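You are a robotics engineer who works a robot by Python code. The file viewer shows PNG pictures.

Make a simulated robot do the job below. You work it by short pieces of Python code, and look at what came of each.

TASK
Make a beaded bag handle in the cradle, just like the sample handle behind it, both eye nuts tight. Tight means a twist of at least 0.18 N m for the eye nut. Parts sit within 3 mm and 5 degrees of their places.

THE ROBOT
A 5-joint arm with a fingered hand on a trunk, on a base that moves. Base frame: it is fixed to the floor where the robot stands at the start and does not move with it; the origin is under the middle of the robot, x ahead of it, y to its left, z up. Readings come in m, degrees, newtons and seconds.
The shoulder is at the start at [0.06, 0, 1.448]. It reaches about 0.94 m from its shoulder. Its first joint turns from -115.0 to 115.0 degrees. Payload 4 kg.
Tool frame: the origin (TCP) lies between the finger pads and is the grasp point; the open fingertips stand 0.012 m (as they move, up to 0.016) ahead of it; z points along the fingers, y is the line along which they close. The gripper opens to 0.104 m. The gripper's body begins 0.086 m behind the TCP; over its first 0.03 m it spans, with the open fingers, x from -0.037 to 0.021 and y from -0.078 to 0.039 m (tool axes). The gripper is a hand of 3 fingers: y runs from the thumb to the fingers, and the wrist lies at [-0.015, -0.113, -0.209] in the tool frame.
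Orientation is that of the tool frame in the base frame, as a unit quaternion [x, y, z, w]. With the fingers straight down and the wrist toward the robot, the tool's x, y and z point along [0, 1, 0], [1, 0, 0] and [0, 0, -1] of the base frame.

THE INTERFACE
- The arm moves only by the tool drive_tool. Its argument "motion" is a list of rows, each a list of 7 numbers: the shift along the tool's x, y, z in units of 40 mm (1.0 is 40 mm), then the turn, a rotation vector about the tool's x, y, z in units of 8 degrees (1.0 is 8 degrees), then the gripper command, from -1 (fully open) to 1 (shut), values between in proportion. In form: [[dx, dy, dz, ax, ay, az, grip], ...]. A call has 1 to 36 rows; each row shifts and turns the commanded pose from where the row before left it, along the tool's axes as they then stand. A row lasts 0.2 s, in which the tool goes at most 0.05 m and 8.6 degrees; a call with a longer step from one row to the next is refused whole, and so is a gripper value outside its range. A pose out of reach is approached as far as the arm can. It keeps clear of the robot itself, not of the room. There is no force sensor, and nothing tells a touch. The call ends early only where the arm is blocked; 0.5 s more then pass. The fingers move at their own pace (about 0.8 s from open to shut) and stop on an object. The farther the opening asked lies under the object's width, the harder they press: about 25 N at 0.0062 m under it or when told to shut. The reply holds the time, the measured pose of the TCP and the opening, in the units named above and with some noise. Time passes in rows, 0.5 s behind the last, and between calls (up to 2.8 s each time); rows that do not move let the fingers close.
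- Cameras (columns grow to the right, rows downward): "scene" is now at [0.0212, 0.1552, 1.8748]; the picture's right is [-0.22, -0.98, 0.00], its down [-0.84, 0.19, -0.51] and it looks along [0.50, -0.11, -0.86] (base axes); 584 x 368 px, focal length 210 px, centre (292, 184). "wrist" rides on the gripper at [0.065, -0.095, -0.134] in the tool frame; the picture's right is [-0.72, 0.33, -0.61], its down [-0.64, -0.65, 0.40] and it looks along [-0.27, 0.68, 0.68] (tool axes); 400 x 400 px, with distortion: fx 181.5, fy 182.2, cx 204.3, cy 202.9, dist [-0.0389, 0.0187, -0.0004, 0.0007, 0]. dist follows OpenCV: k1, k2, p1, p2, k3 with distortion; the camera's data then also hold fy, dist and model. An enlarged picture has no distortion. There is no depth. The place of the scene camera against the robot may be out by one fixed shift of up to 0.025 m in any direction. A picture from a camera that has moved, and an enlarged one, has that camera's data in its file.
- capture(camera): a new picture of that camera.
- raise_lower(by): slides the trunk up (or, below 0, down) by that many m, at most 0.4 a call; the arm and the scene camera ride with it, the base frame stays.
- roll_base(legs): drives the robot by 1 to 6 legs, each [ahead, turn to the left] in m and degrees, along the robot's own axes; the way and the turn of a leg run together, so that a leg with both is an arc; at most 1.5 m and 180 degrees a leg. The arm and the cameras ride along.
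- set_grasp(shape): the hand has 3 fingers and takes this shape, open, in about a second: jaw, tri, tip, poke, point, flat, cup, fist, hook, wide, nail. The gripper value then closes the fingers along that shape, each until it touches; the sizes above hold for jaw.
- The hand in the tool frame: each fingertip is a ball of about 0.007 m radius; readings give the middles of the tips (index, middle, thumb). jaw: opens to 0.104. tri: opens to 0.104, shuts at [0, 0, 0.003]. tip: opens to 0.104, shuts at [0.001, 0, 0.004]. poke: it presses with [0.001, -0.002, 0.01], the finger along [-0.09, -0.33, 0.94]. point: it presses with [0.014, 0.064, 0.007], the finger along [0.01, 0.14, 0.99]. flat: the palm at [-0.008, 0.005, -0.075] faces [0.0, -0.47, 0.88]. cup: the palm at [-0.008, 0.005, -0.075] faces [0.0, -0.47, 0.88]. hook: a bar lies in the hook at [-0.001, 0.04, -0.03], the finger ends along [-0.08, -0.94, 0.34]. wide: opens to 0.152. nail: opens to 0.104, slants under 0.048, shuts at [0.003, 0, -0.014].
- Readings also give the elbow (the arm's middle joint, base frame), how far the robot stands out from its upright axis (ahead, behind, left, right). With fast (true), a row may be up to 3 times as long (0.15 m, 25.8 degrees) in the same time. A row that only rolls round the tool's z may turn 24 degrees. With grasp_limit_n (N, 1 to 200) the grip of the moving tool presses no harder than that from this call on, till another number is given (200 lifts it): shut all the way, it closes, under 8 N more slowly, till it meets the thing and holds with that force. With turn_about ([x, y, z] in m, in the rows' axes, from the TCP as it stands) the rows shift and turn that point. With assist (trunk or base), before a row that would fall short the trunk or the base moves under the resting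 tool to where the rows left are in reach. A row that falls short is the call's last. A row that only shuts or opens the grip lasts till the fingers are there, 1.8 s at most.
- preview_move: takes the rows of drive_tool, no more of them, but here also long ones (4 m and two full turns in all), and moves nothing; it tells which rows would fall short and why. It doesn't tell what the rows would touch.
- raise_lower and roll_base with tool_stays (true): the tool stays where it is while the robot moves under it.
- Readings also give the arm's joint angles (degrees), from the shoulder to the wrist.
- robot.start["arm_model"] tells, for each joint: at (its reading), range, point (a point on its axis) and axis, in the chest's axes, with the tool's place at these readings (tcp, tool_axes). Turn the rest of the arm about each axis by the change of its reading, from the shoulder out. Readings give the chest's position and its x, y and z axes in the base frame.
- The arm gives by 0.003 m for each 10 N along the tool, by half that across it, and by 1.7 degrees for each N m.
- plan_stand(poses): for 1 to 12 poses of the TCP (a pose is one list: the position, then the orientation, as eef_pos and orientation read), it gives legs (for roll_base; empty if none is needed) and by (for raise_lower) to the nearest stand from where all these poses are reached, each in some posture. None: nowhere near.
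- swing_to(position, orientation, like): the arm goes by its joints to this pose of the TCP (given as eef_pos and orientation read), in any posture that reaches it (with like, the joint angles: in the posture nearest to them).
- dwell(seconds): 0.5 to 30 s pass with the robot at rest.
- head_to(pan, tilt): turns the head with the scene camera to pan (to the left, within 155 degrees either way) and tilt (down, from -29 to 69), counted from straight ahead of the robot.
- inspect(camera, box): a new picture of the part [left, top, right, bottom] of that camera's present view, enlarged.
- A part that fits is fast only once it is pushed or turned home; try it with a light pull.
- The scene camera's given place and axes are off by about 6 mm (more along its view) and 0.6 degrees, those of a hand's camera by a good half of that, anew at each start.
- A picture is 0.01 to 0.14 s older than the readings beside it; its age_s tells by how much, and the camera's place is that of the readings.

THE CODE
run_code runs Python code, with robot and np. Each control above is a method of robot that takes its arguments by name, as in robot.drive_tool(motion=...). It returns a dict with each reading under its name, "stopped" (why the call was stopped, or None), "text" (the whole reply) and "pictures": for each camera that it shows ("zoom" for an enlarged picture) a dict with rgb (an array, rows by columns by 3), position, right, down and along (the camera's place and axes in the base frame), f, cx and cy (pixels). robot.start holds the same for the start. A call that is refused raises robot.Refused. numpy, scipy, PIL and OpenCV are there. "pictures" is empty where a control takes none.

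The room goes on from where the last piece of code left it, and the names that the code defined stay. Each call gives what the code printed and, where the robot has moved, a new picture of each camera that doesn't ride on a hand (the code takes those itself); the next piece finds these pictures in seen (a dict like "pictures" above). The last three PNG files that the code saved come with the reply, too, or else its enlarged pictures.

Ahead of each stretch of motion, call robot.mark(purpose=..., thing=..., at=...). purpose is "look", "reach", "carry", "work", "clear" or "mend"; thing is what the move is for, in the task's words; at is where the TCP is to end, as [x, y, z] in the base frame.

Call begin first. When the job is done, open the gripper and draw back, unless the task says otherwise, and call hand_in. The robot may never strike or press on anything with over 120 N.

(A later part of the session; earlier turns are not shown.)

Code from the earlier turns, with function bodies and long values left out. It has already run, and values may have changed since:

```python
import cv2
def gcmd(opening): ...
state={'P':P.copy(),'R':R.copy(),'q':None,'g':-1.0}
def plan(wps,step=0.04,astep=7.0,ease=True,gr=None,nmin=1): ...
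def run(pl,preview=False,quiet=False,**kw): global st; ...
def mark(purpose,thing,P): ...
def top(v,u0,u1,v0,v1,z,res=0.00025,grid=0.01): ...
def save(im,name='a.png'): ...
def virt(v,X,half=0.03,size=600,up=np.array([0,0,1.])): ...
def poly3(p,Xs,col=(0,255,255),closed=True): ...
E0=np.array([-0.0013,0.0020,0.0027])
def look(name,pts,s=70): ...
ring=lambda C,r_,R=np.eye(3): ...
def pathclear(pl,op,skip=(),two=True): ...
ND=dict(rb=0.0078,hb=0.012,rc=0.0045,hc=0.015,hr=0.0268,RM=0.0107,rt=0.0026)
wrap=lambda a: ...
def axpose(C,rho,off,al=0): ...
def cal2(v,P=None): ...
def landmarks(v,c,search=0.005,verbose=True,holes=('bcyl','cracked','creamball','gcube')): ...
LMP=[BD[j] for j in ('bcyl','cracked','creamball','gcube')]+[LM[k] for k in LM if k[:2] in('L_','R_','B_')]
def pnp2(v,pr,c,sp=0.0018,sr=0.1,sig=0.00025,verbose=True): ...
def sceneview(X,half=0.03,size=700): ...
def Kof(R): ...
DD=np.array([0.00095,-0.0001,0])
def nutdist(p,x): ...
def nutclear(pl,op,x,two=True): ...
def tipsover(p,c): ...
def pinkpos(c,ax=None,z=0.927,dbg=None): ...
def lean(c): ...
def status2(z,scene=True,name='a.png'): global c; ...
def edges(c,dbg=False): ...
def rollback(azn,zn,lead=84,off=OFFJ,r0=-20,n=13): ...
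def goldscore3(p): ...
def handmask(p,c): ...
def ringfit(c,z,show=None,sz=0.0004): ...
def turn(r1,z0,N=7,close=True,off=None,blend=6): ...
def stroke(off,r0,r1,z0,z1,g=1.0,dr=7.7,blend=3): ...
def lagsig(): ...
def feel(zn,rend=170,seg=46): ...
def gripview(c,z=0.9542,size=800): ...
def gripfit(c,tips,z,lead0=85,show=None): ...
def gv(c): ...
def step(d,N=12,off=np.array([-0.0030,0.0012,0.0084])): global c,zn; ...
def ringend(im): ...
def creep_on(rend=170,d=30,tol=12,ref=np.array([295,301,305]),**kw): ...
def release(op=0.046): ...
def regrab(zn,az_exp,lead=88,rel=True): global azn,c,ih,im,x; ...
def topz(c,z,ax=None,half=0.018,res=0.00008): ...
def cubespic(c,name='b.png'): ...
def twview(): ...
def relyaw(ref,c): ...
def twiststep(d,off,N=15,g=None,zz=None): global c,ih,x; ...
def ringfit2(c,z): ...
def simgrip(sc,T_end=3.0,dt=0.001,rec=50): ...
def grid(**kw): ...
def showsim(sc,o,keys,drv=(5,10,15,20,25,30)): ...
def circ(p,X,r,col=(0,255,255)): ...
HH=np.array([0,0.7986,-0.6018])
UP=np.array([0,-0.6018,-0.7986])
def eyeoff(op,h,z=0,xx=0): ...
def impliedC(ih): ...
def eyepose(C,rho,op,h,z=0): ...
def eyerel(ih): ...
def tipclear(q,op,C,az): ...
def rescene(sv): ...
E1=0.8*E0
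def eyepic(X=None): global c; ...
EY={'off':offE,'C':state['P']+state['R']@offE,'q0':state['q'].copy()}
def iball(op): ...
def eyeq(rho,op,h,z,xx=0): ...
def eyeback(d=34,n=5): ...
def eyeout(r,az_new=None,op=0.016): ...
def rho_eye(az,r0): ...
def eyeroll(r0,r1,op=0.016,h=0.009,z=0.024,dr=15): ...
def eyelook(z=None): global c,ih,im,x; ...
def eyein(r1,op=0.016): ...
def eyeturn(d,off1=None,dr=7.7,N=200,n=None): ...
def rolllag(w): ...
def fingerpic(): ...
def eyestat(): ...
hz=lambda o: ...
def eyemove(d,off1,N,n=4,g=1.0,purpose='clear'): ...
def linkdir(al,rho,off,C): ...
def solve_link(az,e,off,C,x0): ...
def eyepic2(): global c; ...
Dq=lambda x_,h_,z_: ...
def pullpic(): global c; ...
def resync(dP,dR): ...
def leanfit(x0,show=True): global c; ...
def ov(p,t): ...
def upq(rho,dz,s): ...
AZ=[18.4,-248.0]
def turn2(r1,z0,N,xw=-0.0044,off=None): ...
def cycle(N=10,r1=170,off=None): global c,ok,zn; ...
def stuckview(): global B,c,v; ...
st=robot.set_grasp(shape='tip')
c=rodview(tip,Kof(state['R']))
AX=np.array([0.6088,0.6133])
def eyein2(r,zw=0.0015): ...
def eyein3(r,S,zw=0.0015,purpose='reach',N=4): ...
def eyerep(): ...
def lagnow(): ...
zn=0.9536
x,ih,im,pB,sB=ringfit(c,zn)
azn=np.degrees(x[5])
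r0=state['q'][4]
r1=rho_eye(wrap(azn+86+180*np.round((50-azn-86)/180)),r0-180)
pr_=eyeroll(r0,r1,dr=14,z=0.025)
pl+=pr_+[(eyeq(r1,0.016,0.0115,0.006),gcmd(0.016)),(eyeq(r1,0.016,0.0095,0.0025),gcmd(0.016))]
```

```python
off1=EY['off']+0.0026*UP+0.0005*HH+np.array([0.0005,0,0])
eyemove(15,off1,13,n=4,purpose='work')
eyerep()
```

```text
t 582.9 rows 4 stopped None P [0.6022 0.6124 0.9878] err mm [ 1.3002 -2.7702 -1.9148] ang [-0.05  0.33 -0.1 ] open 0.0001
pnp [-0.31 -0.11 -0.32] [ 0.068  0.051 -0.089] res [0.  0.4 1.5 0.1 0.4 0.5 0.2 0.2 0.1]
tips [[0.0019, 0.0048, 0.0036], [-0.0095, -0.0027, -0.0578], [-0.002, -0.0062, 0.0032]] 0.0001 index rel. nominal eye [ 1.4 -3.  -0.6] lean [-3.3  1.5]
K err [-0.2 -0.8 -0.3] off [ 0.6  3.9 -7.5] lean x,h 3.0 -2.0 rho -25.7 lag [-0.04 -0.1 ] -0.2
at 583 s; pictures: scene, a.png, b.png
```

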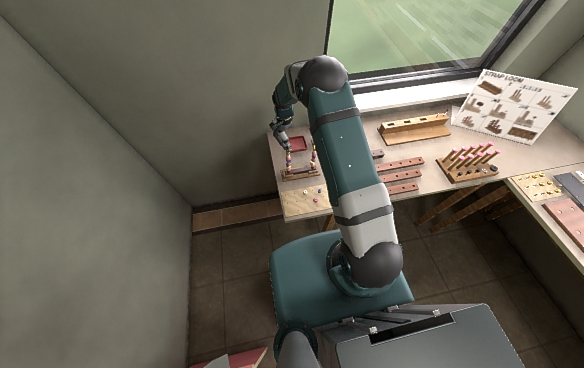

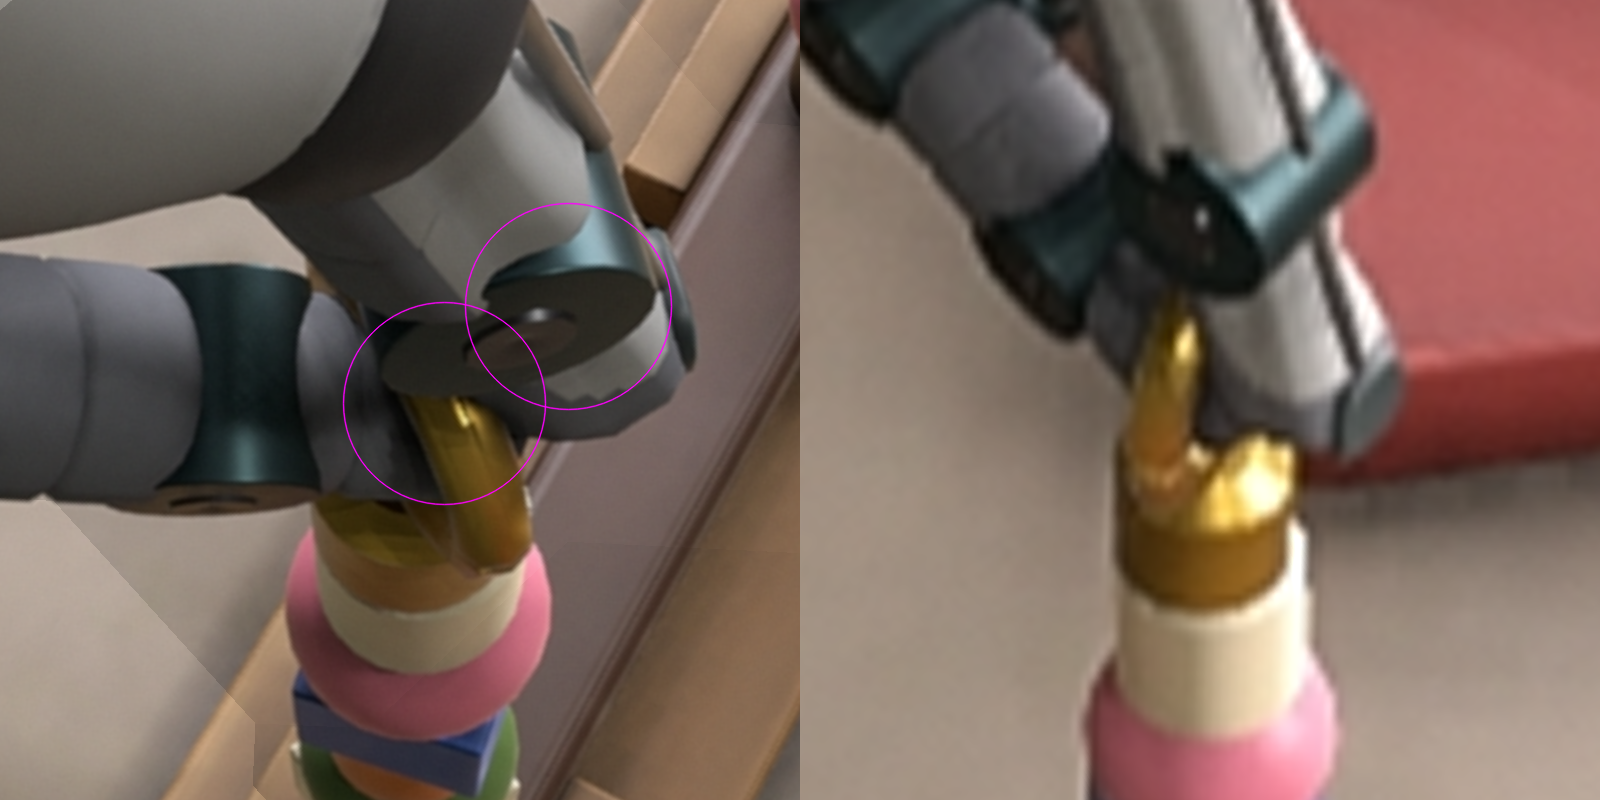

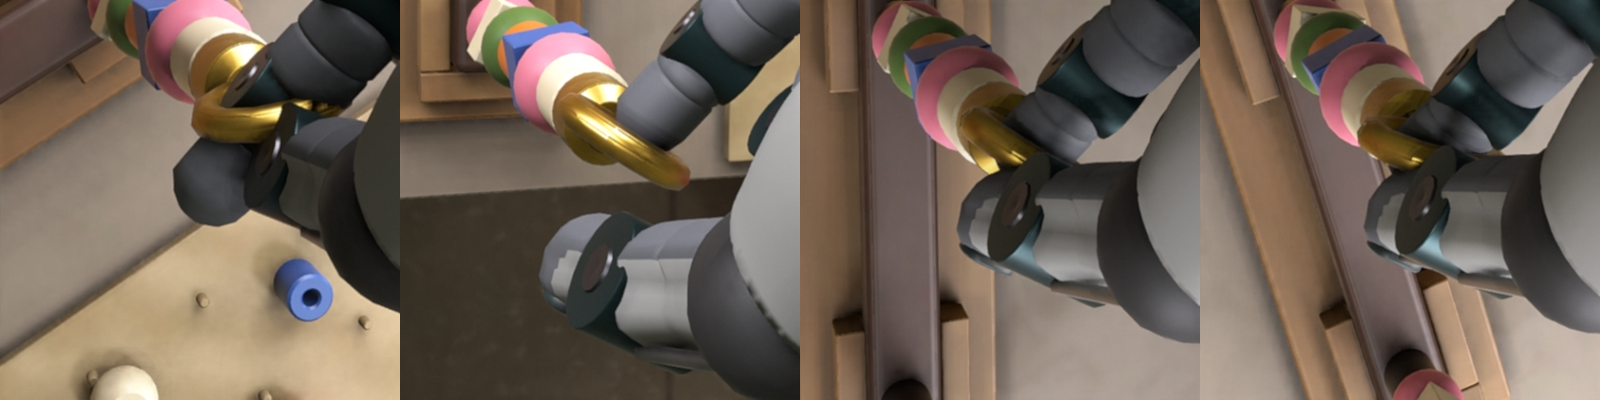

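```python
eyeturn(30,EY['off']+0.0008*HH+np.array([0.0006,0,0]),N=14); eyerep()
```

```text
t 584.4 rows 4 stopped None P [0.6008 0.6142 0.9882] err mm [ 1.9476 -1.6703 -1.5148] ang [-0.01  0.29  0.27] open 0.0006
pnp [-0.27  0.31 -0.74] [ 0.132 -0.034 -0.083] res [0.2 0.2 1.  0.4 0.3 0.4 0.1]
tips [[0.0022, 0.0043, 0.0029], [-0.009, -0.0016, -0.0587], [-0.0026, -0.0043, 0.0021]] 0.0006 index rel. nominal eye [ 1.1 -3.6 -0.1] lean [-1.   3.4]
K err [ 0.3  0.2 -0.7] off [ 1.2  4.7 -7.5] lean x,h 3.4 -0.9 rho 4.3 lag [0.25 0.27] -0.6
at 585 s; pictures: scene, a.png, b.png
```

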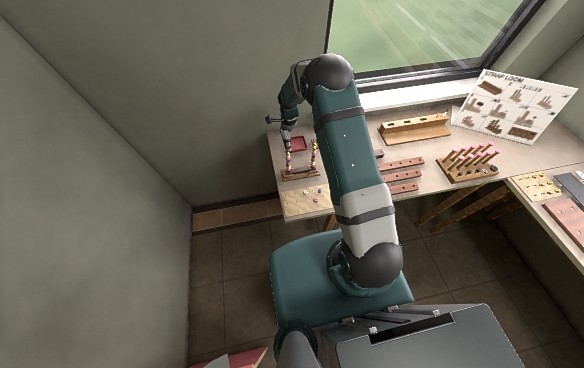

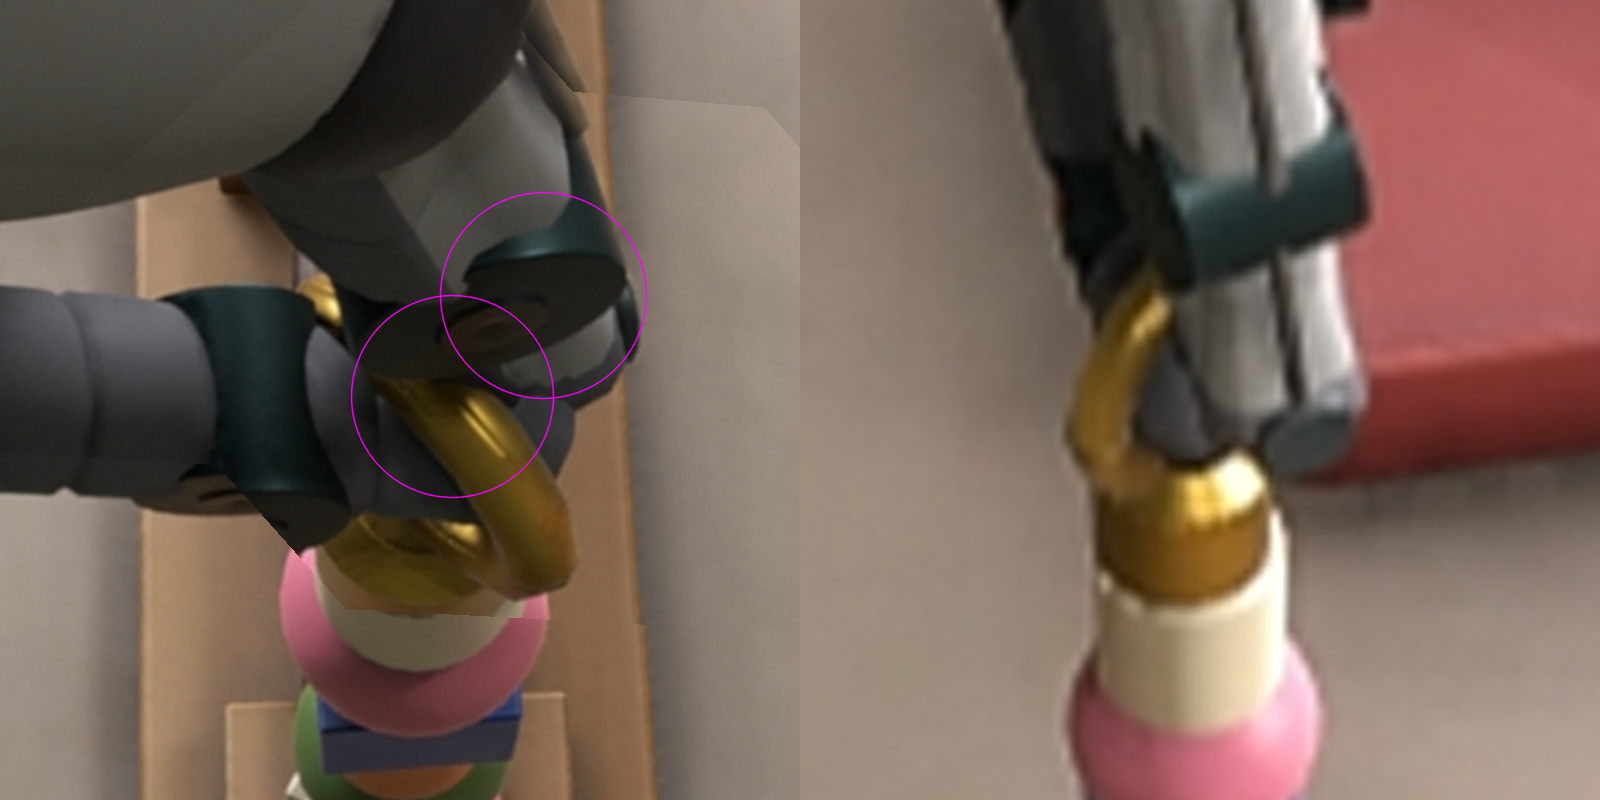

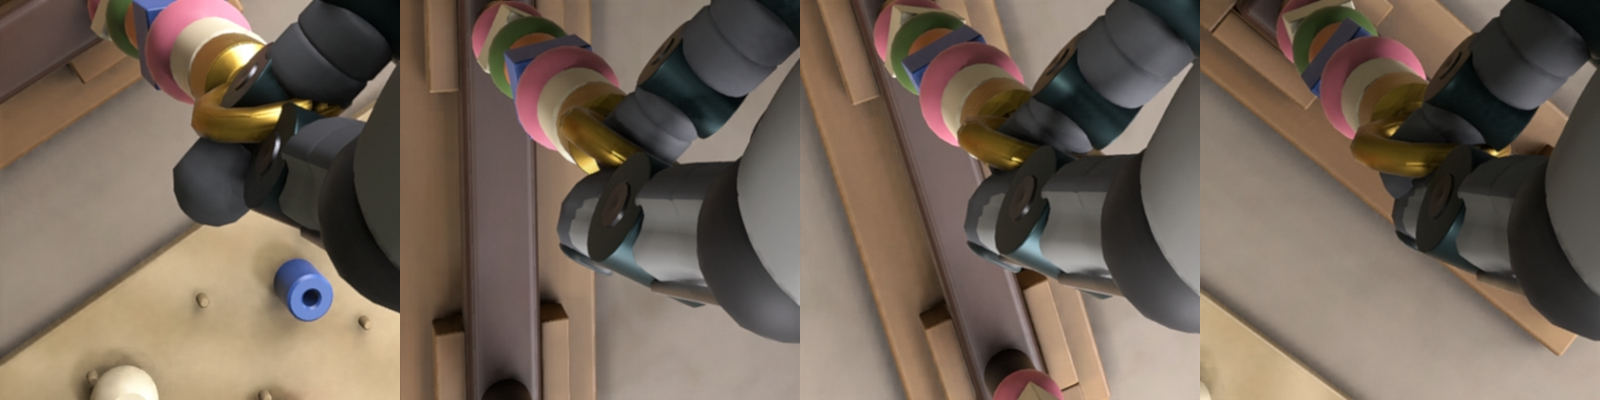

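```python
eyeturn(14,EY['off']+0.0003*HH+np.array([0.0016,0,0]),N=12); eyerep(); lagnow()
```

```text
t 585.8 rows 2 stopped None P [0.5999 0.6127 0.987 ] err mm [ 1.9236 -2.8909 -2.7148] ang [-0.03  0.42  0.5 ] open 0.0
pnp [-0.41 -0.19 -0.44] [ 0.062 -0.009  0.004] res [0.2 0.  1.5 0.7 0.3 0.4 0.1]
tips [[0.0013, 0.0005, 0.0022], [-0.009, -0.0016, -0.0587], [-0.0032, -0.0028, 0.0007]] 0.0 index rel. nominal eye [-2.6 -6.4  2.8] lean [-0.4 -0.1]
K err [ 0.2 -0.9 -0.7] off [ 2.8  5.  -7.5] lean x,h -0.2 -0.4 rho 18.3 lag [0.46 0.5 ] -0.7
rho, lag seen, lag read, joint [18.3   0.46  0.5  -0.7 ] [0.0013, 0.0005, 0.0022] [-0.0032, -0.0028, 0.0007]
at 586 s; pictures: scene, a.png, b.png
```

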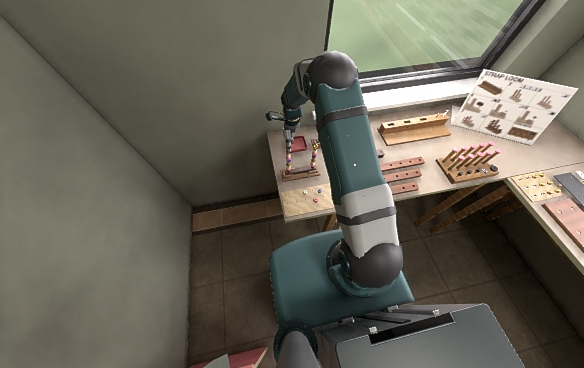

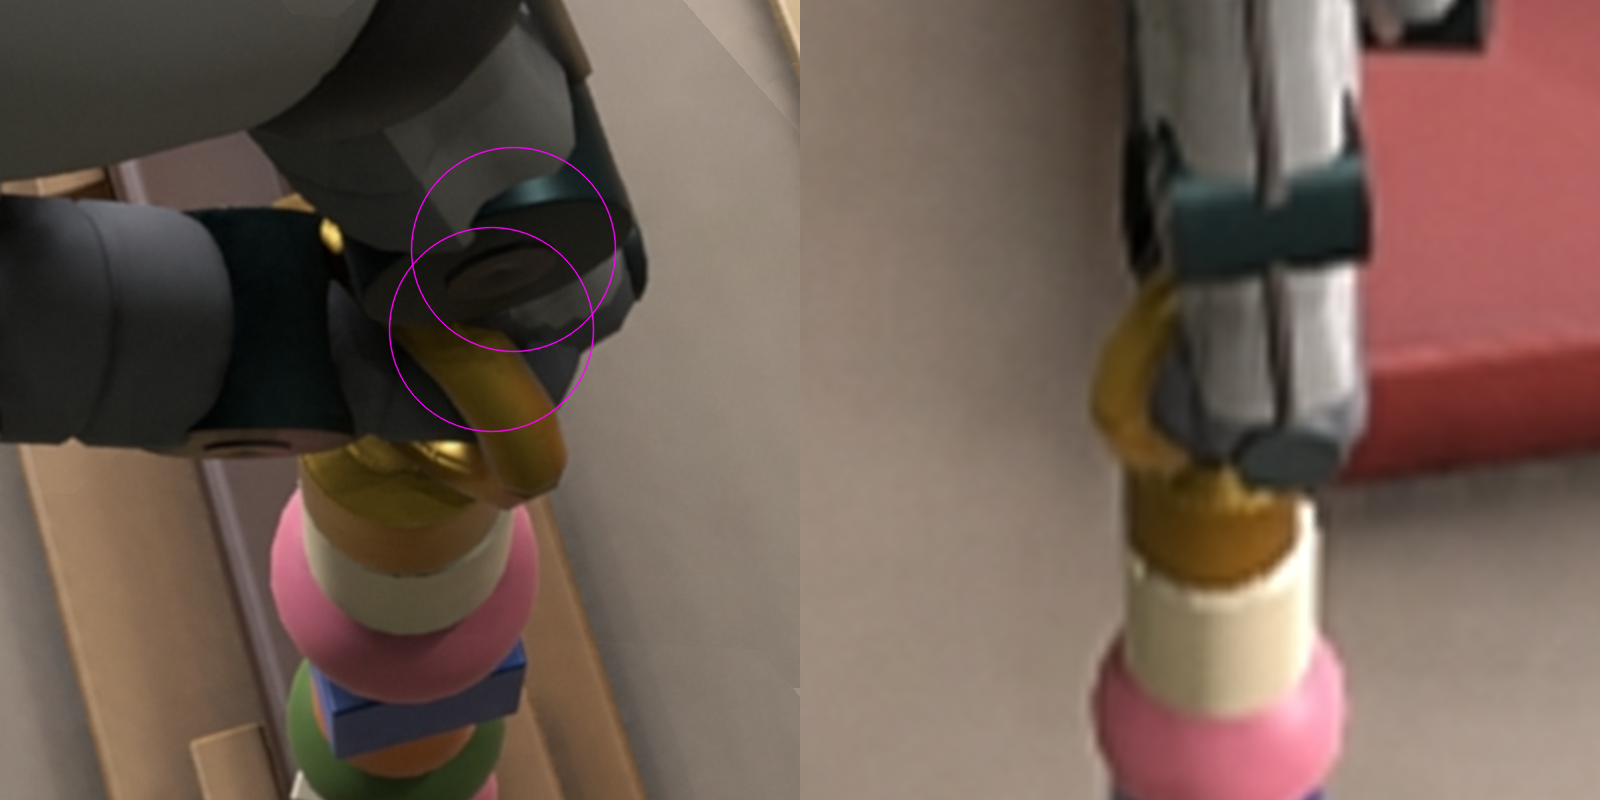

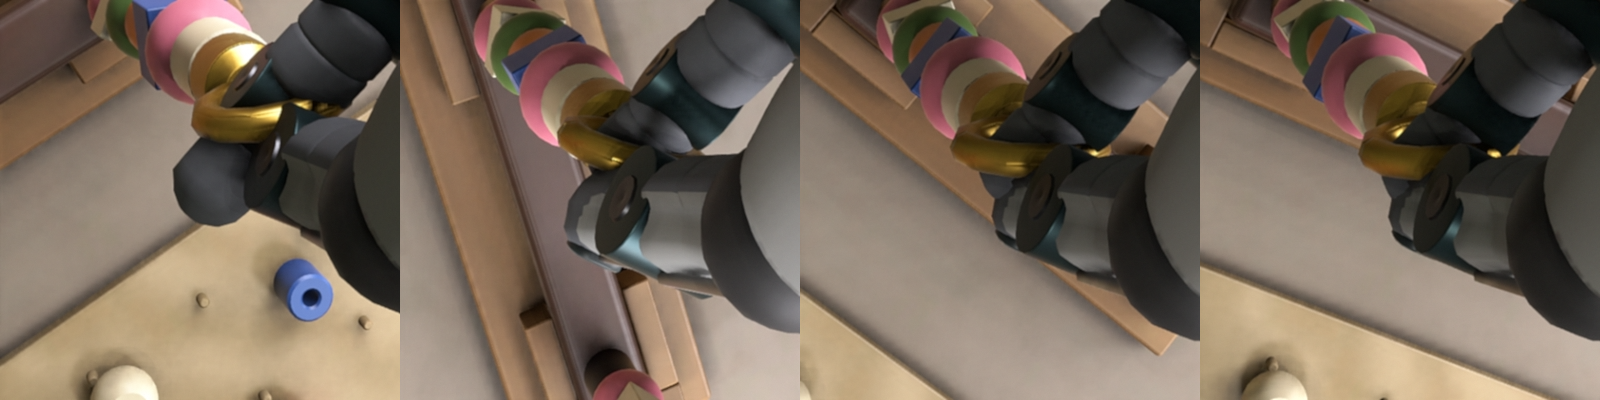

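```python
eyeturn(15,EY['off']+0.0003*HH+0.0010*UP+np.array([-0.0018,0,0]),N=11); a=lagnow()
if np.mean(a[:2])<0.65:
    eyeturn(12,N=11); a=lagnow()
eyerep()
```

```text
t 586.6 rows 2 stopped None P [0.5988 0.6145 0.9866] err mm [ 0.3871 -4.4009 -2.1148] ang [-0.12  0.96  1.26] open 0.0009
rho, lag seen, lag read, joint [33.3   1.33  1.26 -1.6 ] [0.0013, 0.0005, 0.0022] [-0.0032, -0.0028, 0.0007]
pnp [-0.76 -1.04 -0.13] [-0.049  0.021 -0.132] res [0.2 1.3 0.5 0.3 0.1]
tips [[0.0013, 0.0005, 0.0022], [-0.009, -0.0016, -0.0587], [-0.0032, -0.0028, 0.0007]] 0.0009 index rel. nominal eye [-2.6 -6.7  2.4] lean [-0.5  0.7]
K err [-0.8 -2.4 -0. ] off [ 1.   5.3 -6.5] lean x,h 0.4 -0.8 rho 33.3 lag [1.33 1.26] -1.6
at 587 s; pictures: scene, a.png, b.png
```

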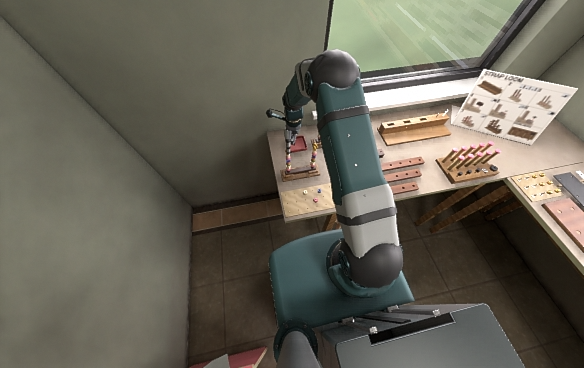

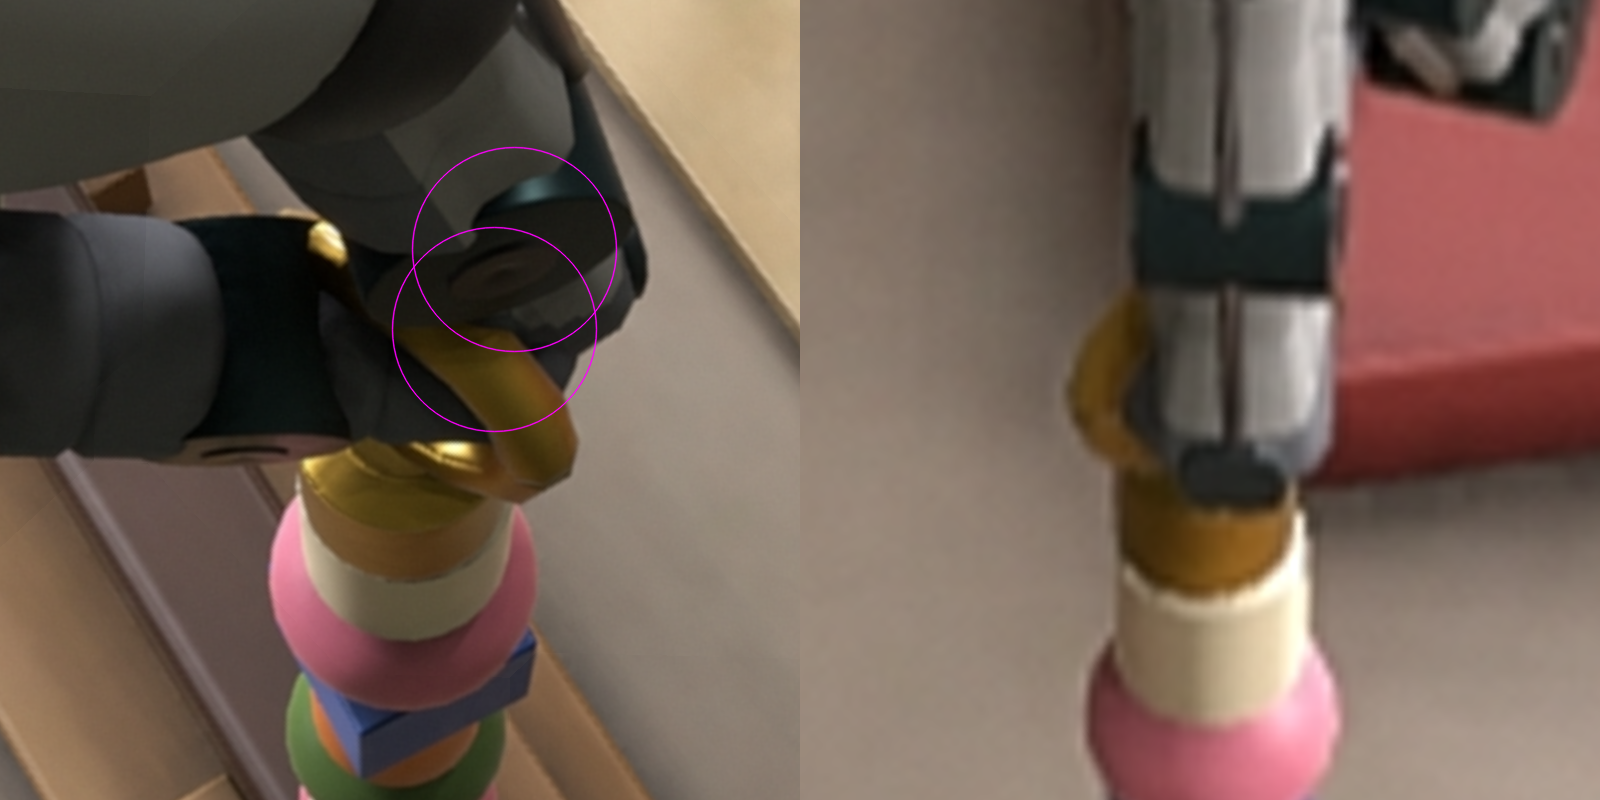

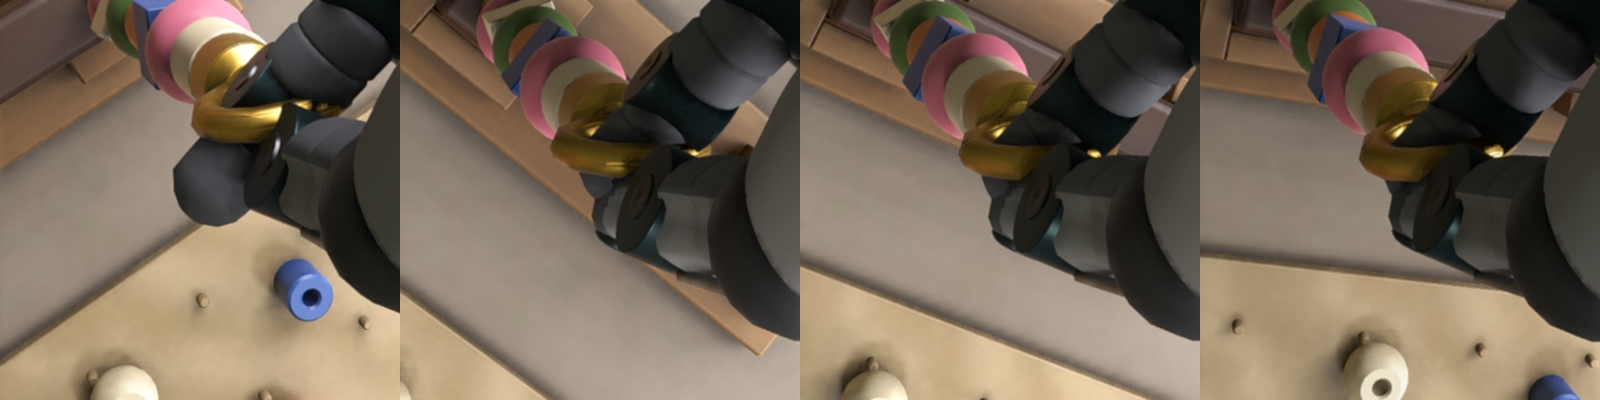

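```python
zn=0.9535; EY['C'][2]-=0.0001; XE=np.r_[AX+[0.0004,0.0005],zn+ND['hr']]
r0=state['q'][4]; off0=EY['off'].copy(); off1=iball(0)+E1+DD+0.0032*HH+0.0002*UP
e0=state['q']-axpose(EY['C'],r0,off0,0); pl=[]; d=40; n=6
for i in range(1,n+1):
    t=i/n; s=min(1,i/5); pl.append((axpose(EY['C'],r0-d*t,off0+(off1-off0)*s,0)+e0*(1-t),1.0))
print(hz(off0),hz(off1))
mark('clear','left eye nut',pl[-1][0][:3]); run(pl,grasp_limit_n=3); EY['off']=off1
eyerep()
```

```text
[ 1.   5.3 -6.5] [ 0.1  6.1 -9.7]
t 588.2 rows 6 stopped None P [0.6014 0.6142 0.9897] err mm [ 3.5126 -2.2062 -2.1147] ang [-0.11  0.37 -0.19] open 0.0001
pnp [-0.21 -0.59 -0.46] [ 0.058 -0.017 -0.136] res [0.2 0.1 1.  0.4 0.2 0.3]
tips [[0.0009, 0.0056, 0.0037], [-0.0087, -0.0039, -0.0542], [0.0023, -0.005, 0.0017]] 0.0001 index rel. nominal eye [ 0.1 -3.7  0.7] lean [0.2 2.2]
K err [ 0.7 -1.1 -0.5] off [ 0.1  6.1 -9.7] lean x,h 2.1 0.7 rho -6.7 lag [-0.08 -0.19] -0.2
at 588 s; pictures: scene, a.png, b.png
```

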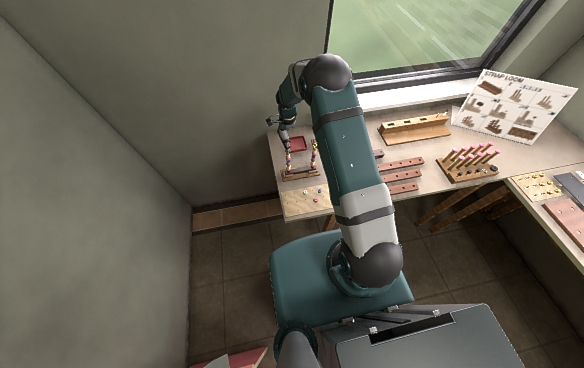

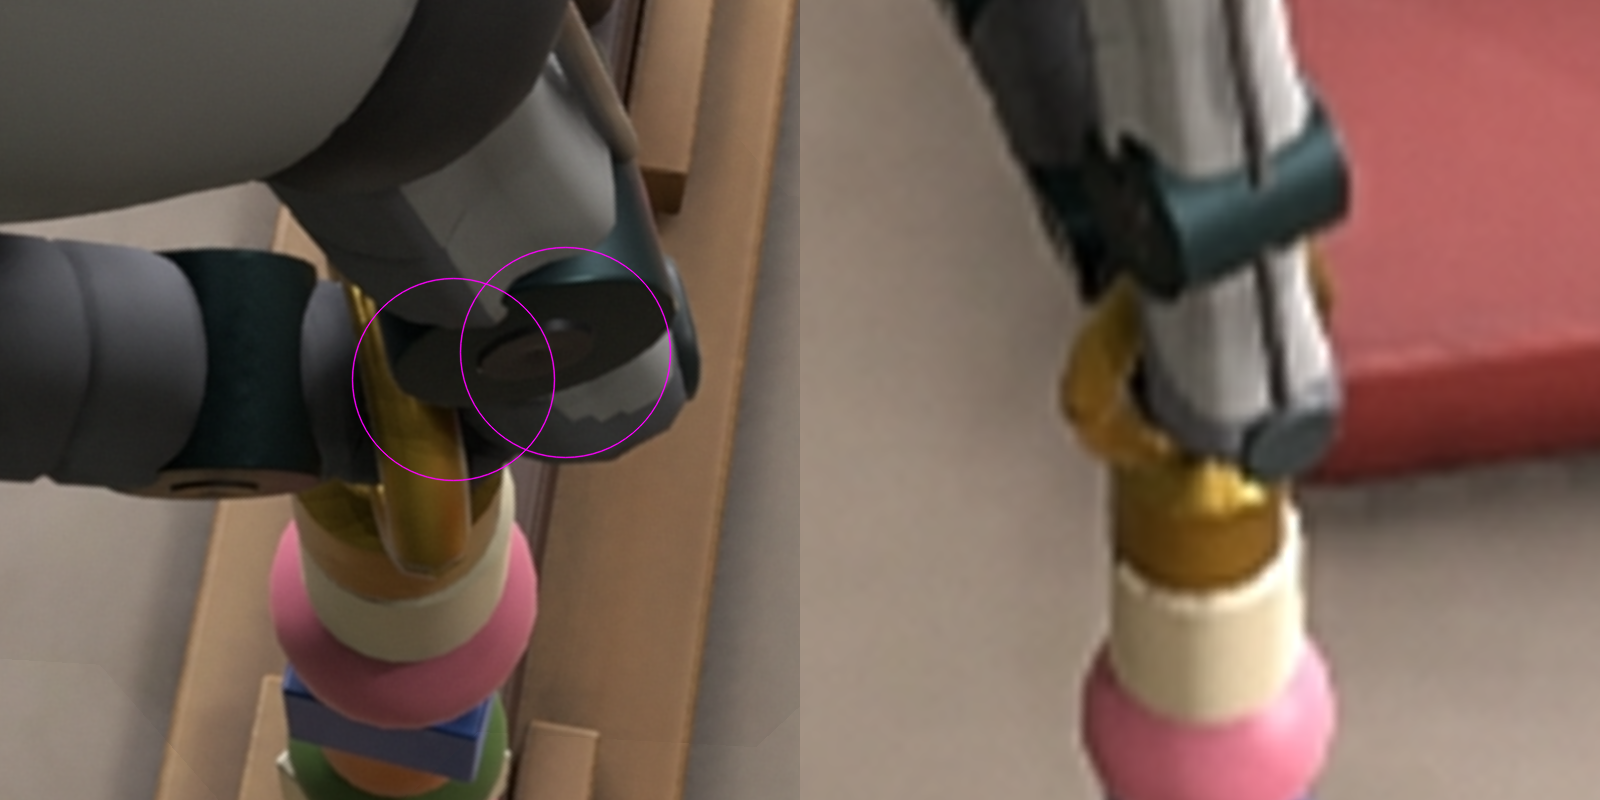

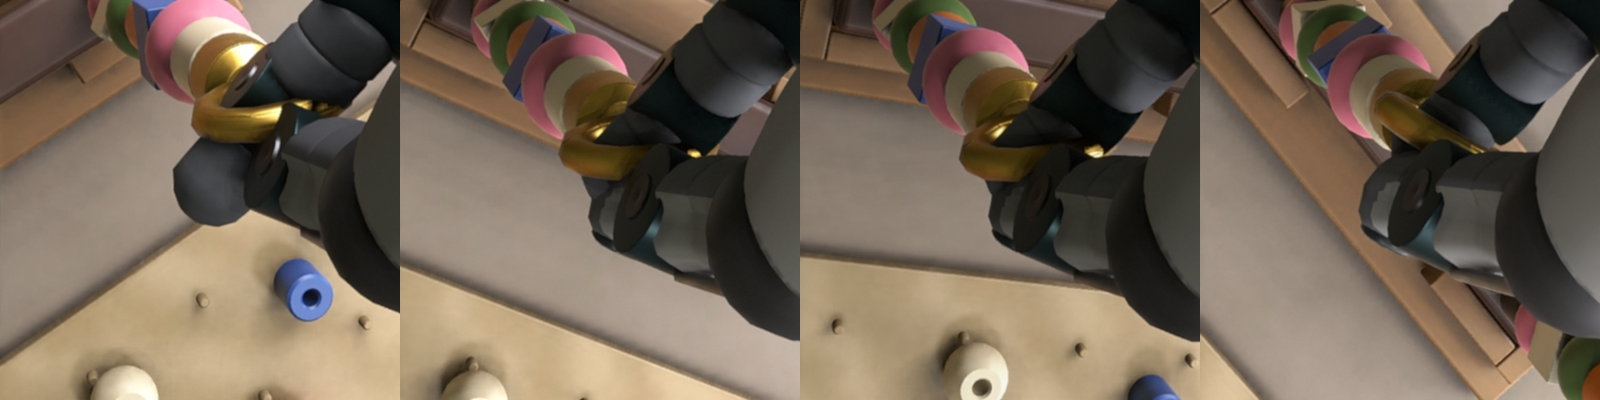

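```python
r=state['q'][4]
pl=[(eyeq(r,o_,h_/1000,z_/1000,0),gcmd(o_)) for o_,h_,z_ in [(0.004,-1.6,0.3),(0.008,1.0,0.3),(0.012,3.7,0.4),(0.016,6.8,0.9)]]
mark('clear','left eye nut',pl[-1][0][:3]); run(pl)
eyerep(); x,ih,im,pB,sB=ringfit(c,zn); azn=np.degrees(x[5]); print('total',AZ[0]-(azn+180*np.round((AZ[-1]-35-azn)/180)))
```

```text
t 589.5 rows 4 stopped None P [0.603  0.6146 0.9953] err mm [ 1.5776 -2.5535 -2.4292] ang [-0.16  0.35 -0.38] open 0.0172
pnp [-0.42 -0.19  0.04] [ 0.018  0.039 -0.023] res [0.3 0.1 1.7 0.4 0.  0. ]
tips [[-0.0001, 0.0167, 0.0037], [-0.0082, -0.004, -0.0502], [-0.0017, -0.0158, 0.0028]] 0.0172 index rel. nominal eye [-0.5  8.   0.4] lean [0.6 1.6]
K err [-0.1 -0.9 -0.1] off [ 0.1  6.1 -9.7] lean x,h 1.4 0.9 rho -6.7 lag [-0.27 -0.38] 0.0
nut [ 0.84  0.02 -0.72] az -72.3 lead 85.1 q 0.34 ring in tool [-1.1 12.6 10.9]
total 1530.7038653298252
at 590 s; pictures: scene, a.png, b.png
```

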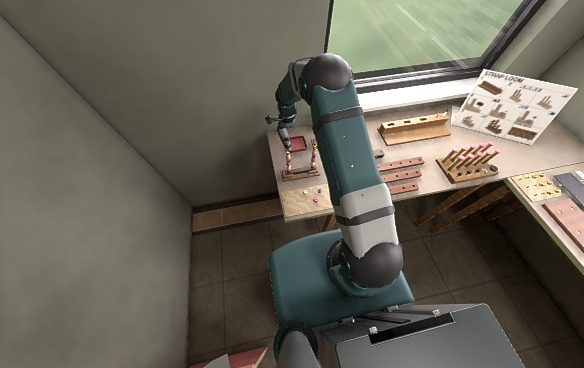

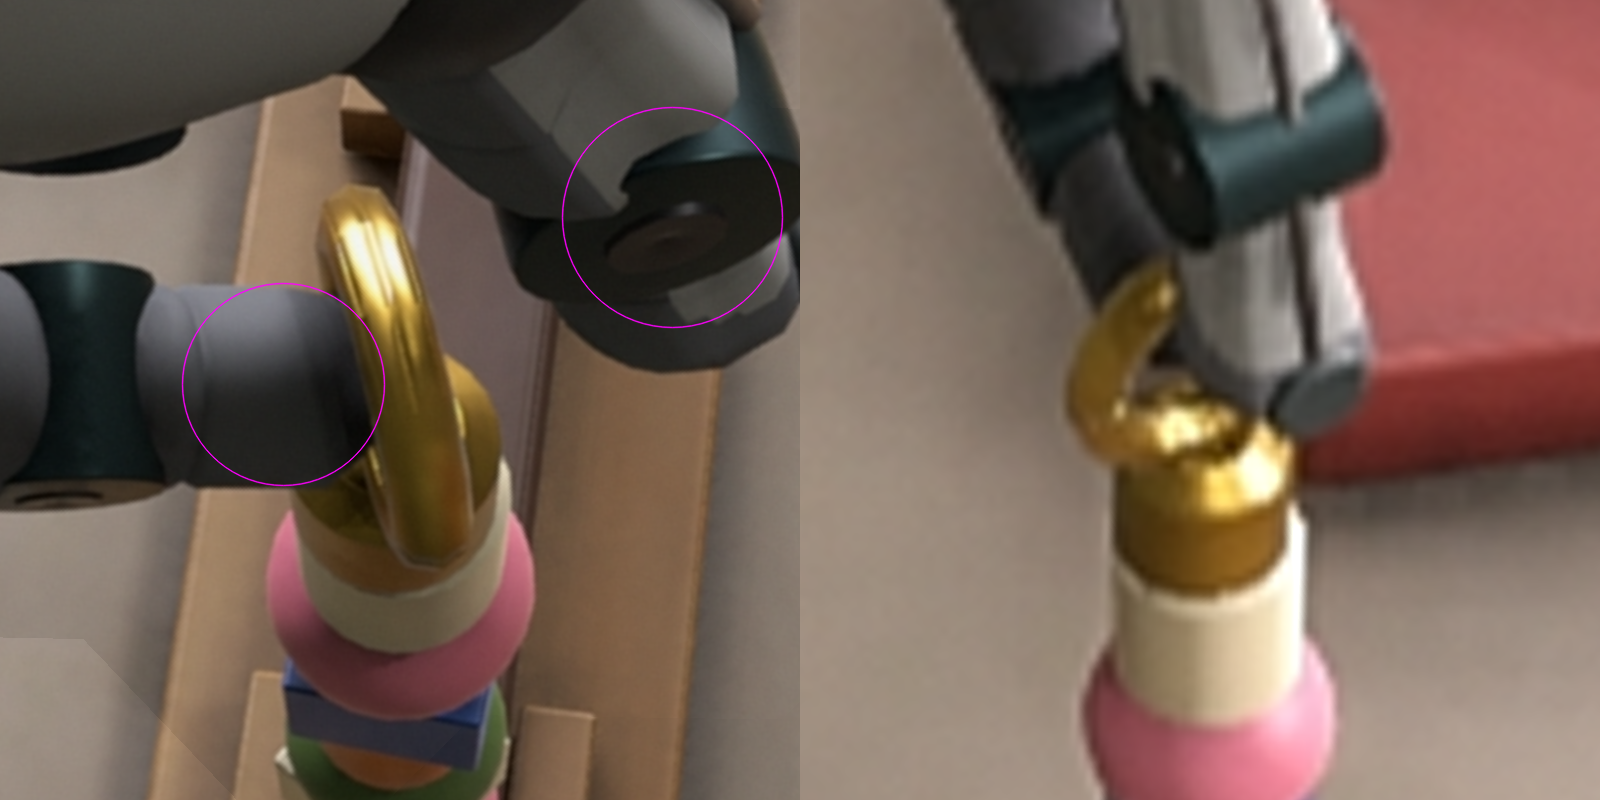

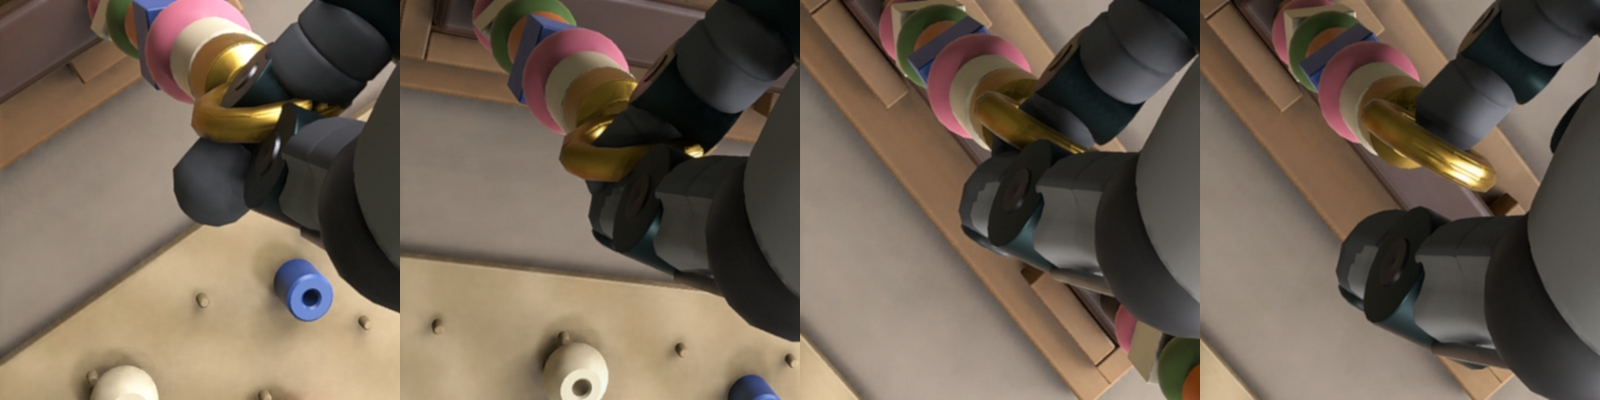

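```python
r=state['q'][4]
pl=[(eyeq(r,0.016,h_/1000,z_/1000),gcmd(0.016)) for h_,z_ in [(10.5,3),(12.5,9),(12.5,19),(10,35)]]
sv=dict(state); state['q']=pl[-1][0].copy(); state['g']=gcmd(0.016)
p2=plan([pl[-1][0]+[-0.008,0.002,0.035,2,1],[0.55,0.625,1.09,12,-3],[0.49,0.63,1.10,22,0]],step=0.035,gr=-1.0); state.update(sv)
p2[0]=(p2[0][0],gcmd(0.04)); pl+=p2
print(nutclear(pl[:4],0.016,x,two=False),nutclear(pl[4:],0.104,x,two=False)); print(pathclear(pl[4:],0.104,two=False)[:3])
print(run(pl,preview=True))
```

```text
[2.0, 3.4, 8.0, 20.4] [38.9, 49.4, 59.2, 75.6, 92.7, 99.8]
[(50.7, 'rodL', 'f'), (56.7, 'stackL', 'f'), (122.9, 'nutR', 'f')]
every row is in reach
fingertips at the last pose, as now bent (base frame): [[0.754, 0.291, 1.091], [0.746, 0.286, 1.146], [0.726, 0.302, 1.101]]
at 590 s; pictures: scene
```

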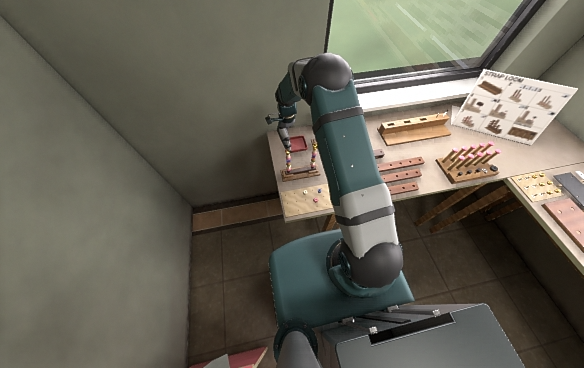

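```python
mark('clear','bag handle',pl[-1][0][:3]); run(pl)
w=robot.capture(camera='wrist')
pts=[np.array([0.609,v_,z_]) for v_ in (0.6135,0.4885) for z_ in (0.80,0.85,0.90,0.95,0.98)]+[np.array([0.782,v_,z_]) for v_ in (0.403,0.279) for z_ in (0.80,0.87,0.93,0.98)]+[np.array([0.609,0.55,0.8])]
v=look('f',pts+LMP); c=cal2(v,P=state['P']+Kof(state['R'])); c=pnp2(v,landmarks(v,c,search=0.004,verbose=True),c,sp=0.002)
pa=virt(c,np.array([0.609,0.551,0.89]),half=0.12,size=900); pb=virt(c,np.array([0.782,0.341,0.89]),half=0.12,size=900)
save(np.hstack([pa['rgb'],pb['rgb']]),'a.png'); save(cv2.resize(w['pictures']['wrist']['rgb'],(900,900)),'b.png')
```

```text
t 592.0 rows 10 stopped None P [0.4935 0.6276 1.0991] err mm [ 3.498  -2.3637 -0.9   ] ang [-0.12  0.09 -0.18] open 0.0935
cracked [-0.9 -0.   0. ]; creamball [-0.4 -1.   0. ]; gcube [-0.8  0.1  0. ]; L_near_in [-1.   0.5  0. ]; L_near_seam [-1.4  0.6  0. ]; L_nw_f [-0.9  0.9  0. ]; L_nw_n [1.7 1.4 0. ]; R_fw_f [-0.3  0.5  0. ]; R_fw_n [-0.3  0.7  0. ]; 
pnp [ 1.05 -0.56 -0.6 ] [ 0.018 -0.018 -0.098] res [0.2 1.4 0.2 0.1 0.5 0.3 2.6 0.3 0.4]
at 594 s; pictures: scene, a.png, b.png
```

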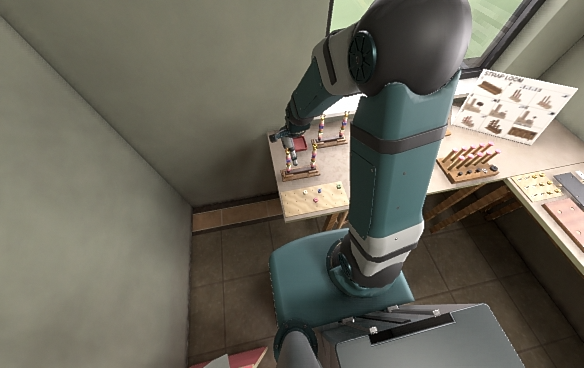

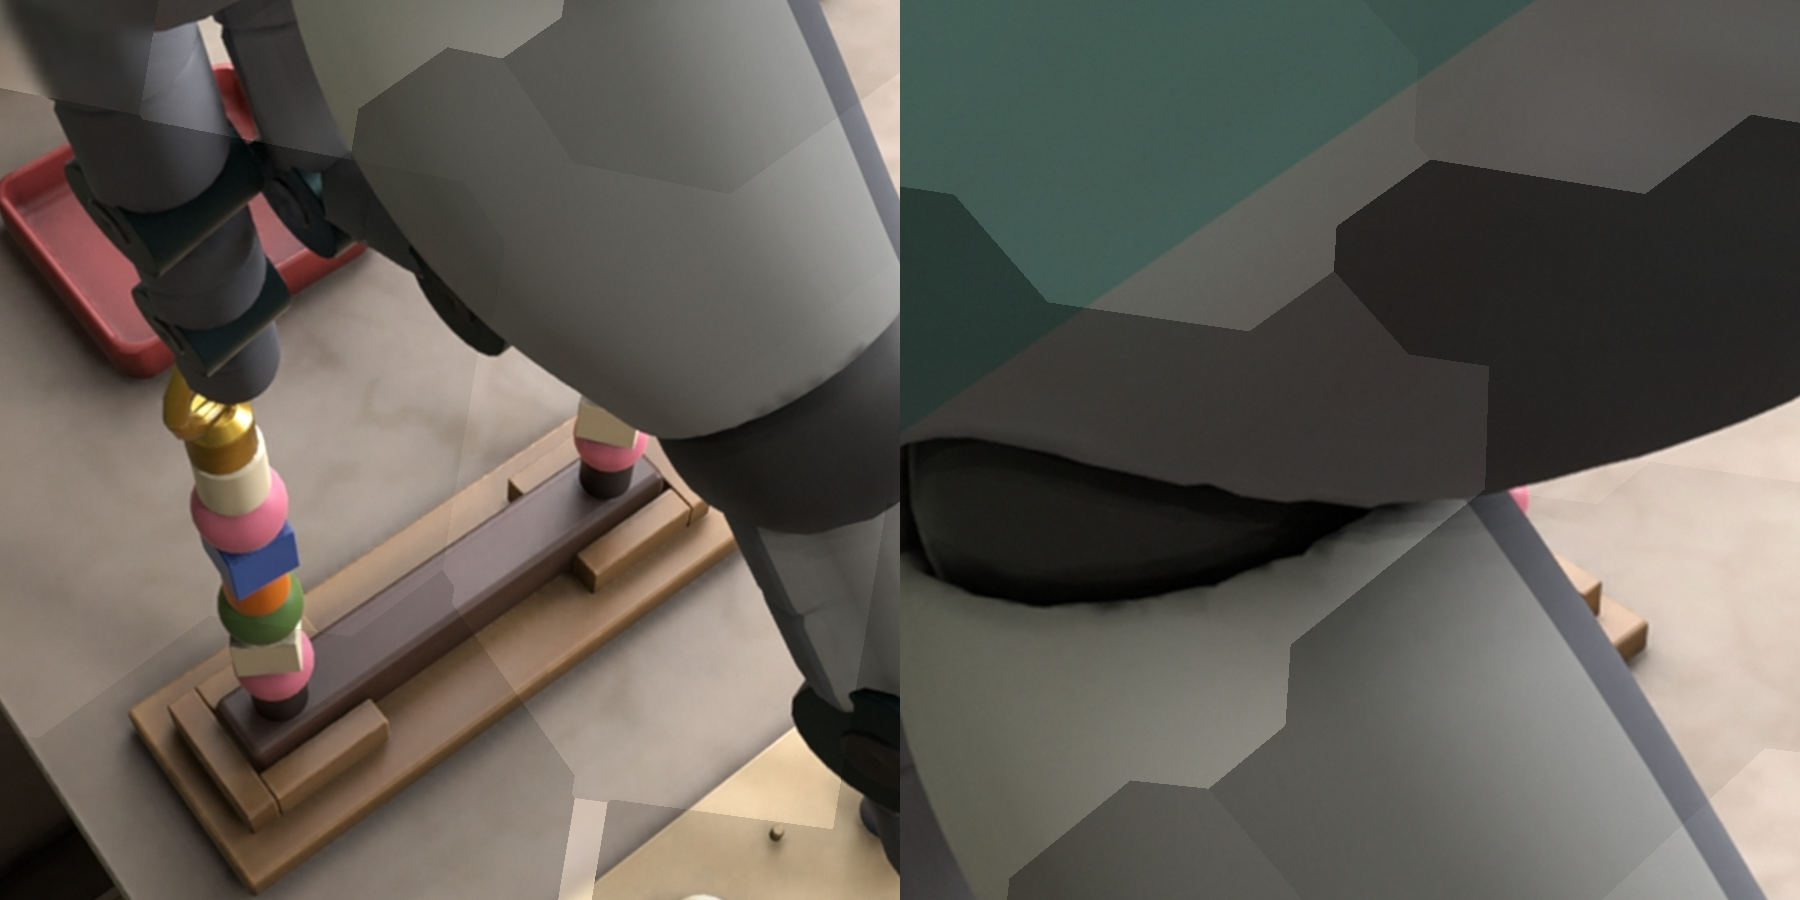

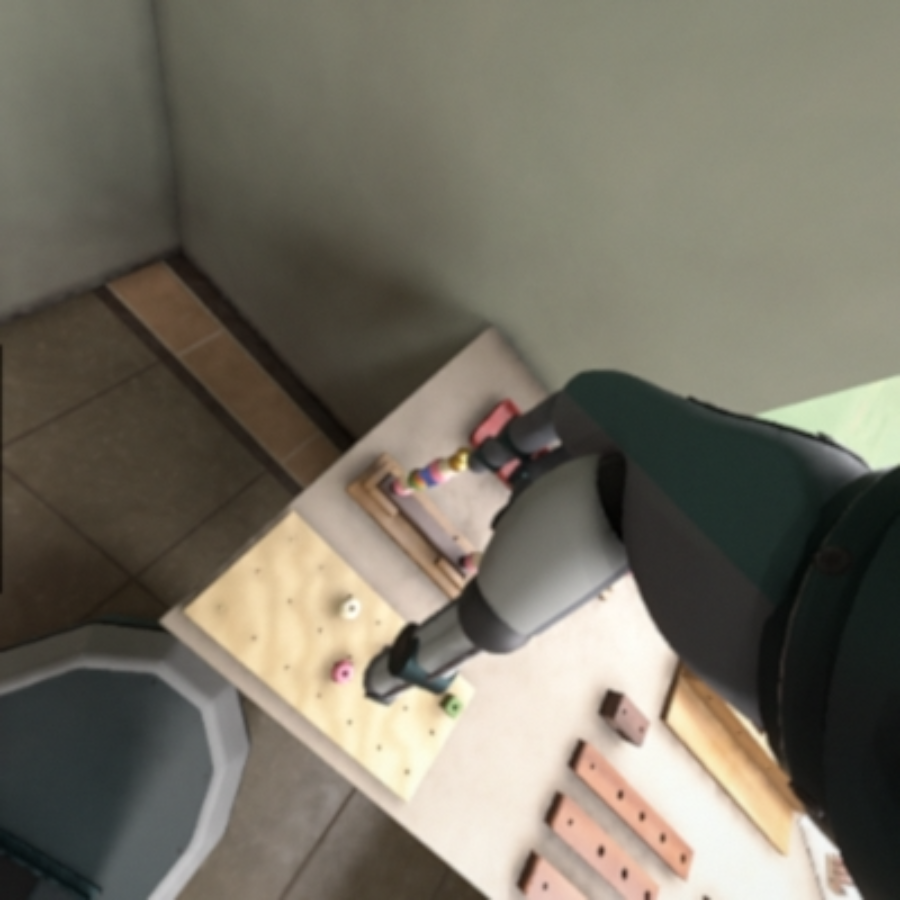

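```python
sc,pa=sceneview(np.array([0.609,0.551,0.89]),half=0.12,size=900)
sc2,pb=sceneview(np.array([0.782,0.341,0.89]),half=0.12,size=900)
save(np.hstack([pa['rgb'],pb['rgb']]),'a.png')
z=robot.inspect(camera='scene',box=[262,100,372,230])['pictures']['zoom']['rgb']; save(cv2.resize(z,None,fx=2,fy=2,interpolation=cv2.INTER_CUBIC),'b.png')
# bar outline against the cradle, from the wrist picture
pt=top(c,np.array([0.609,0.551]),0.810,0.11) if False else virt(c,np.array([0.609,0.551,0.805]),half=0.1,size=1200)
pt['rgb']=np.ascontiguousarray(pt['rgb'])
for v_ in (0.6135,0.4885): poly3(pt,ring(np.array([0.6092,v_,0.810]),0.0078))
save(pt['rgb'],'c.png')
```

```text
at 599 s; pictures: a.png, b.png, c.png
```

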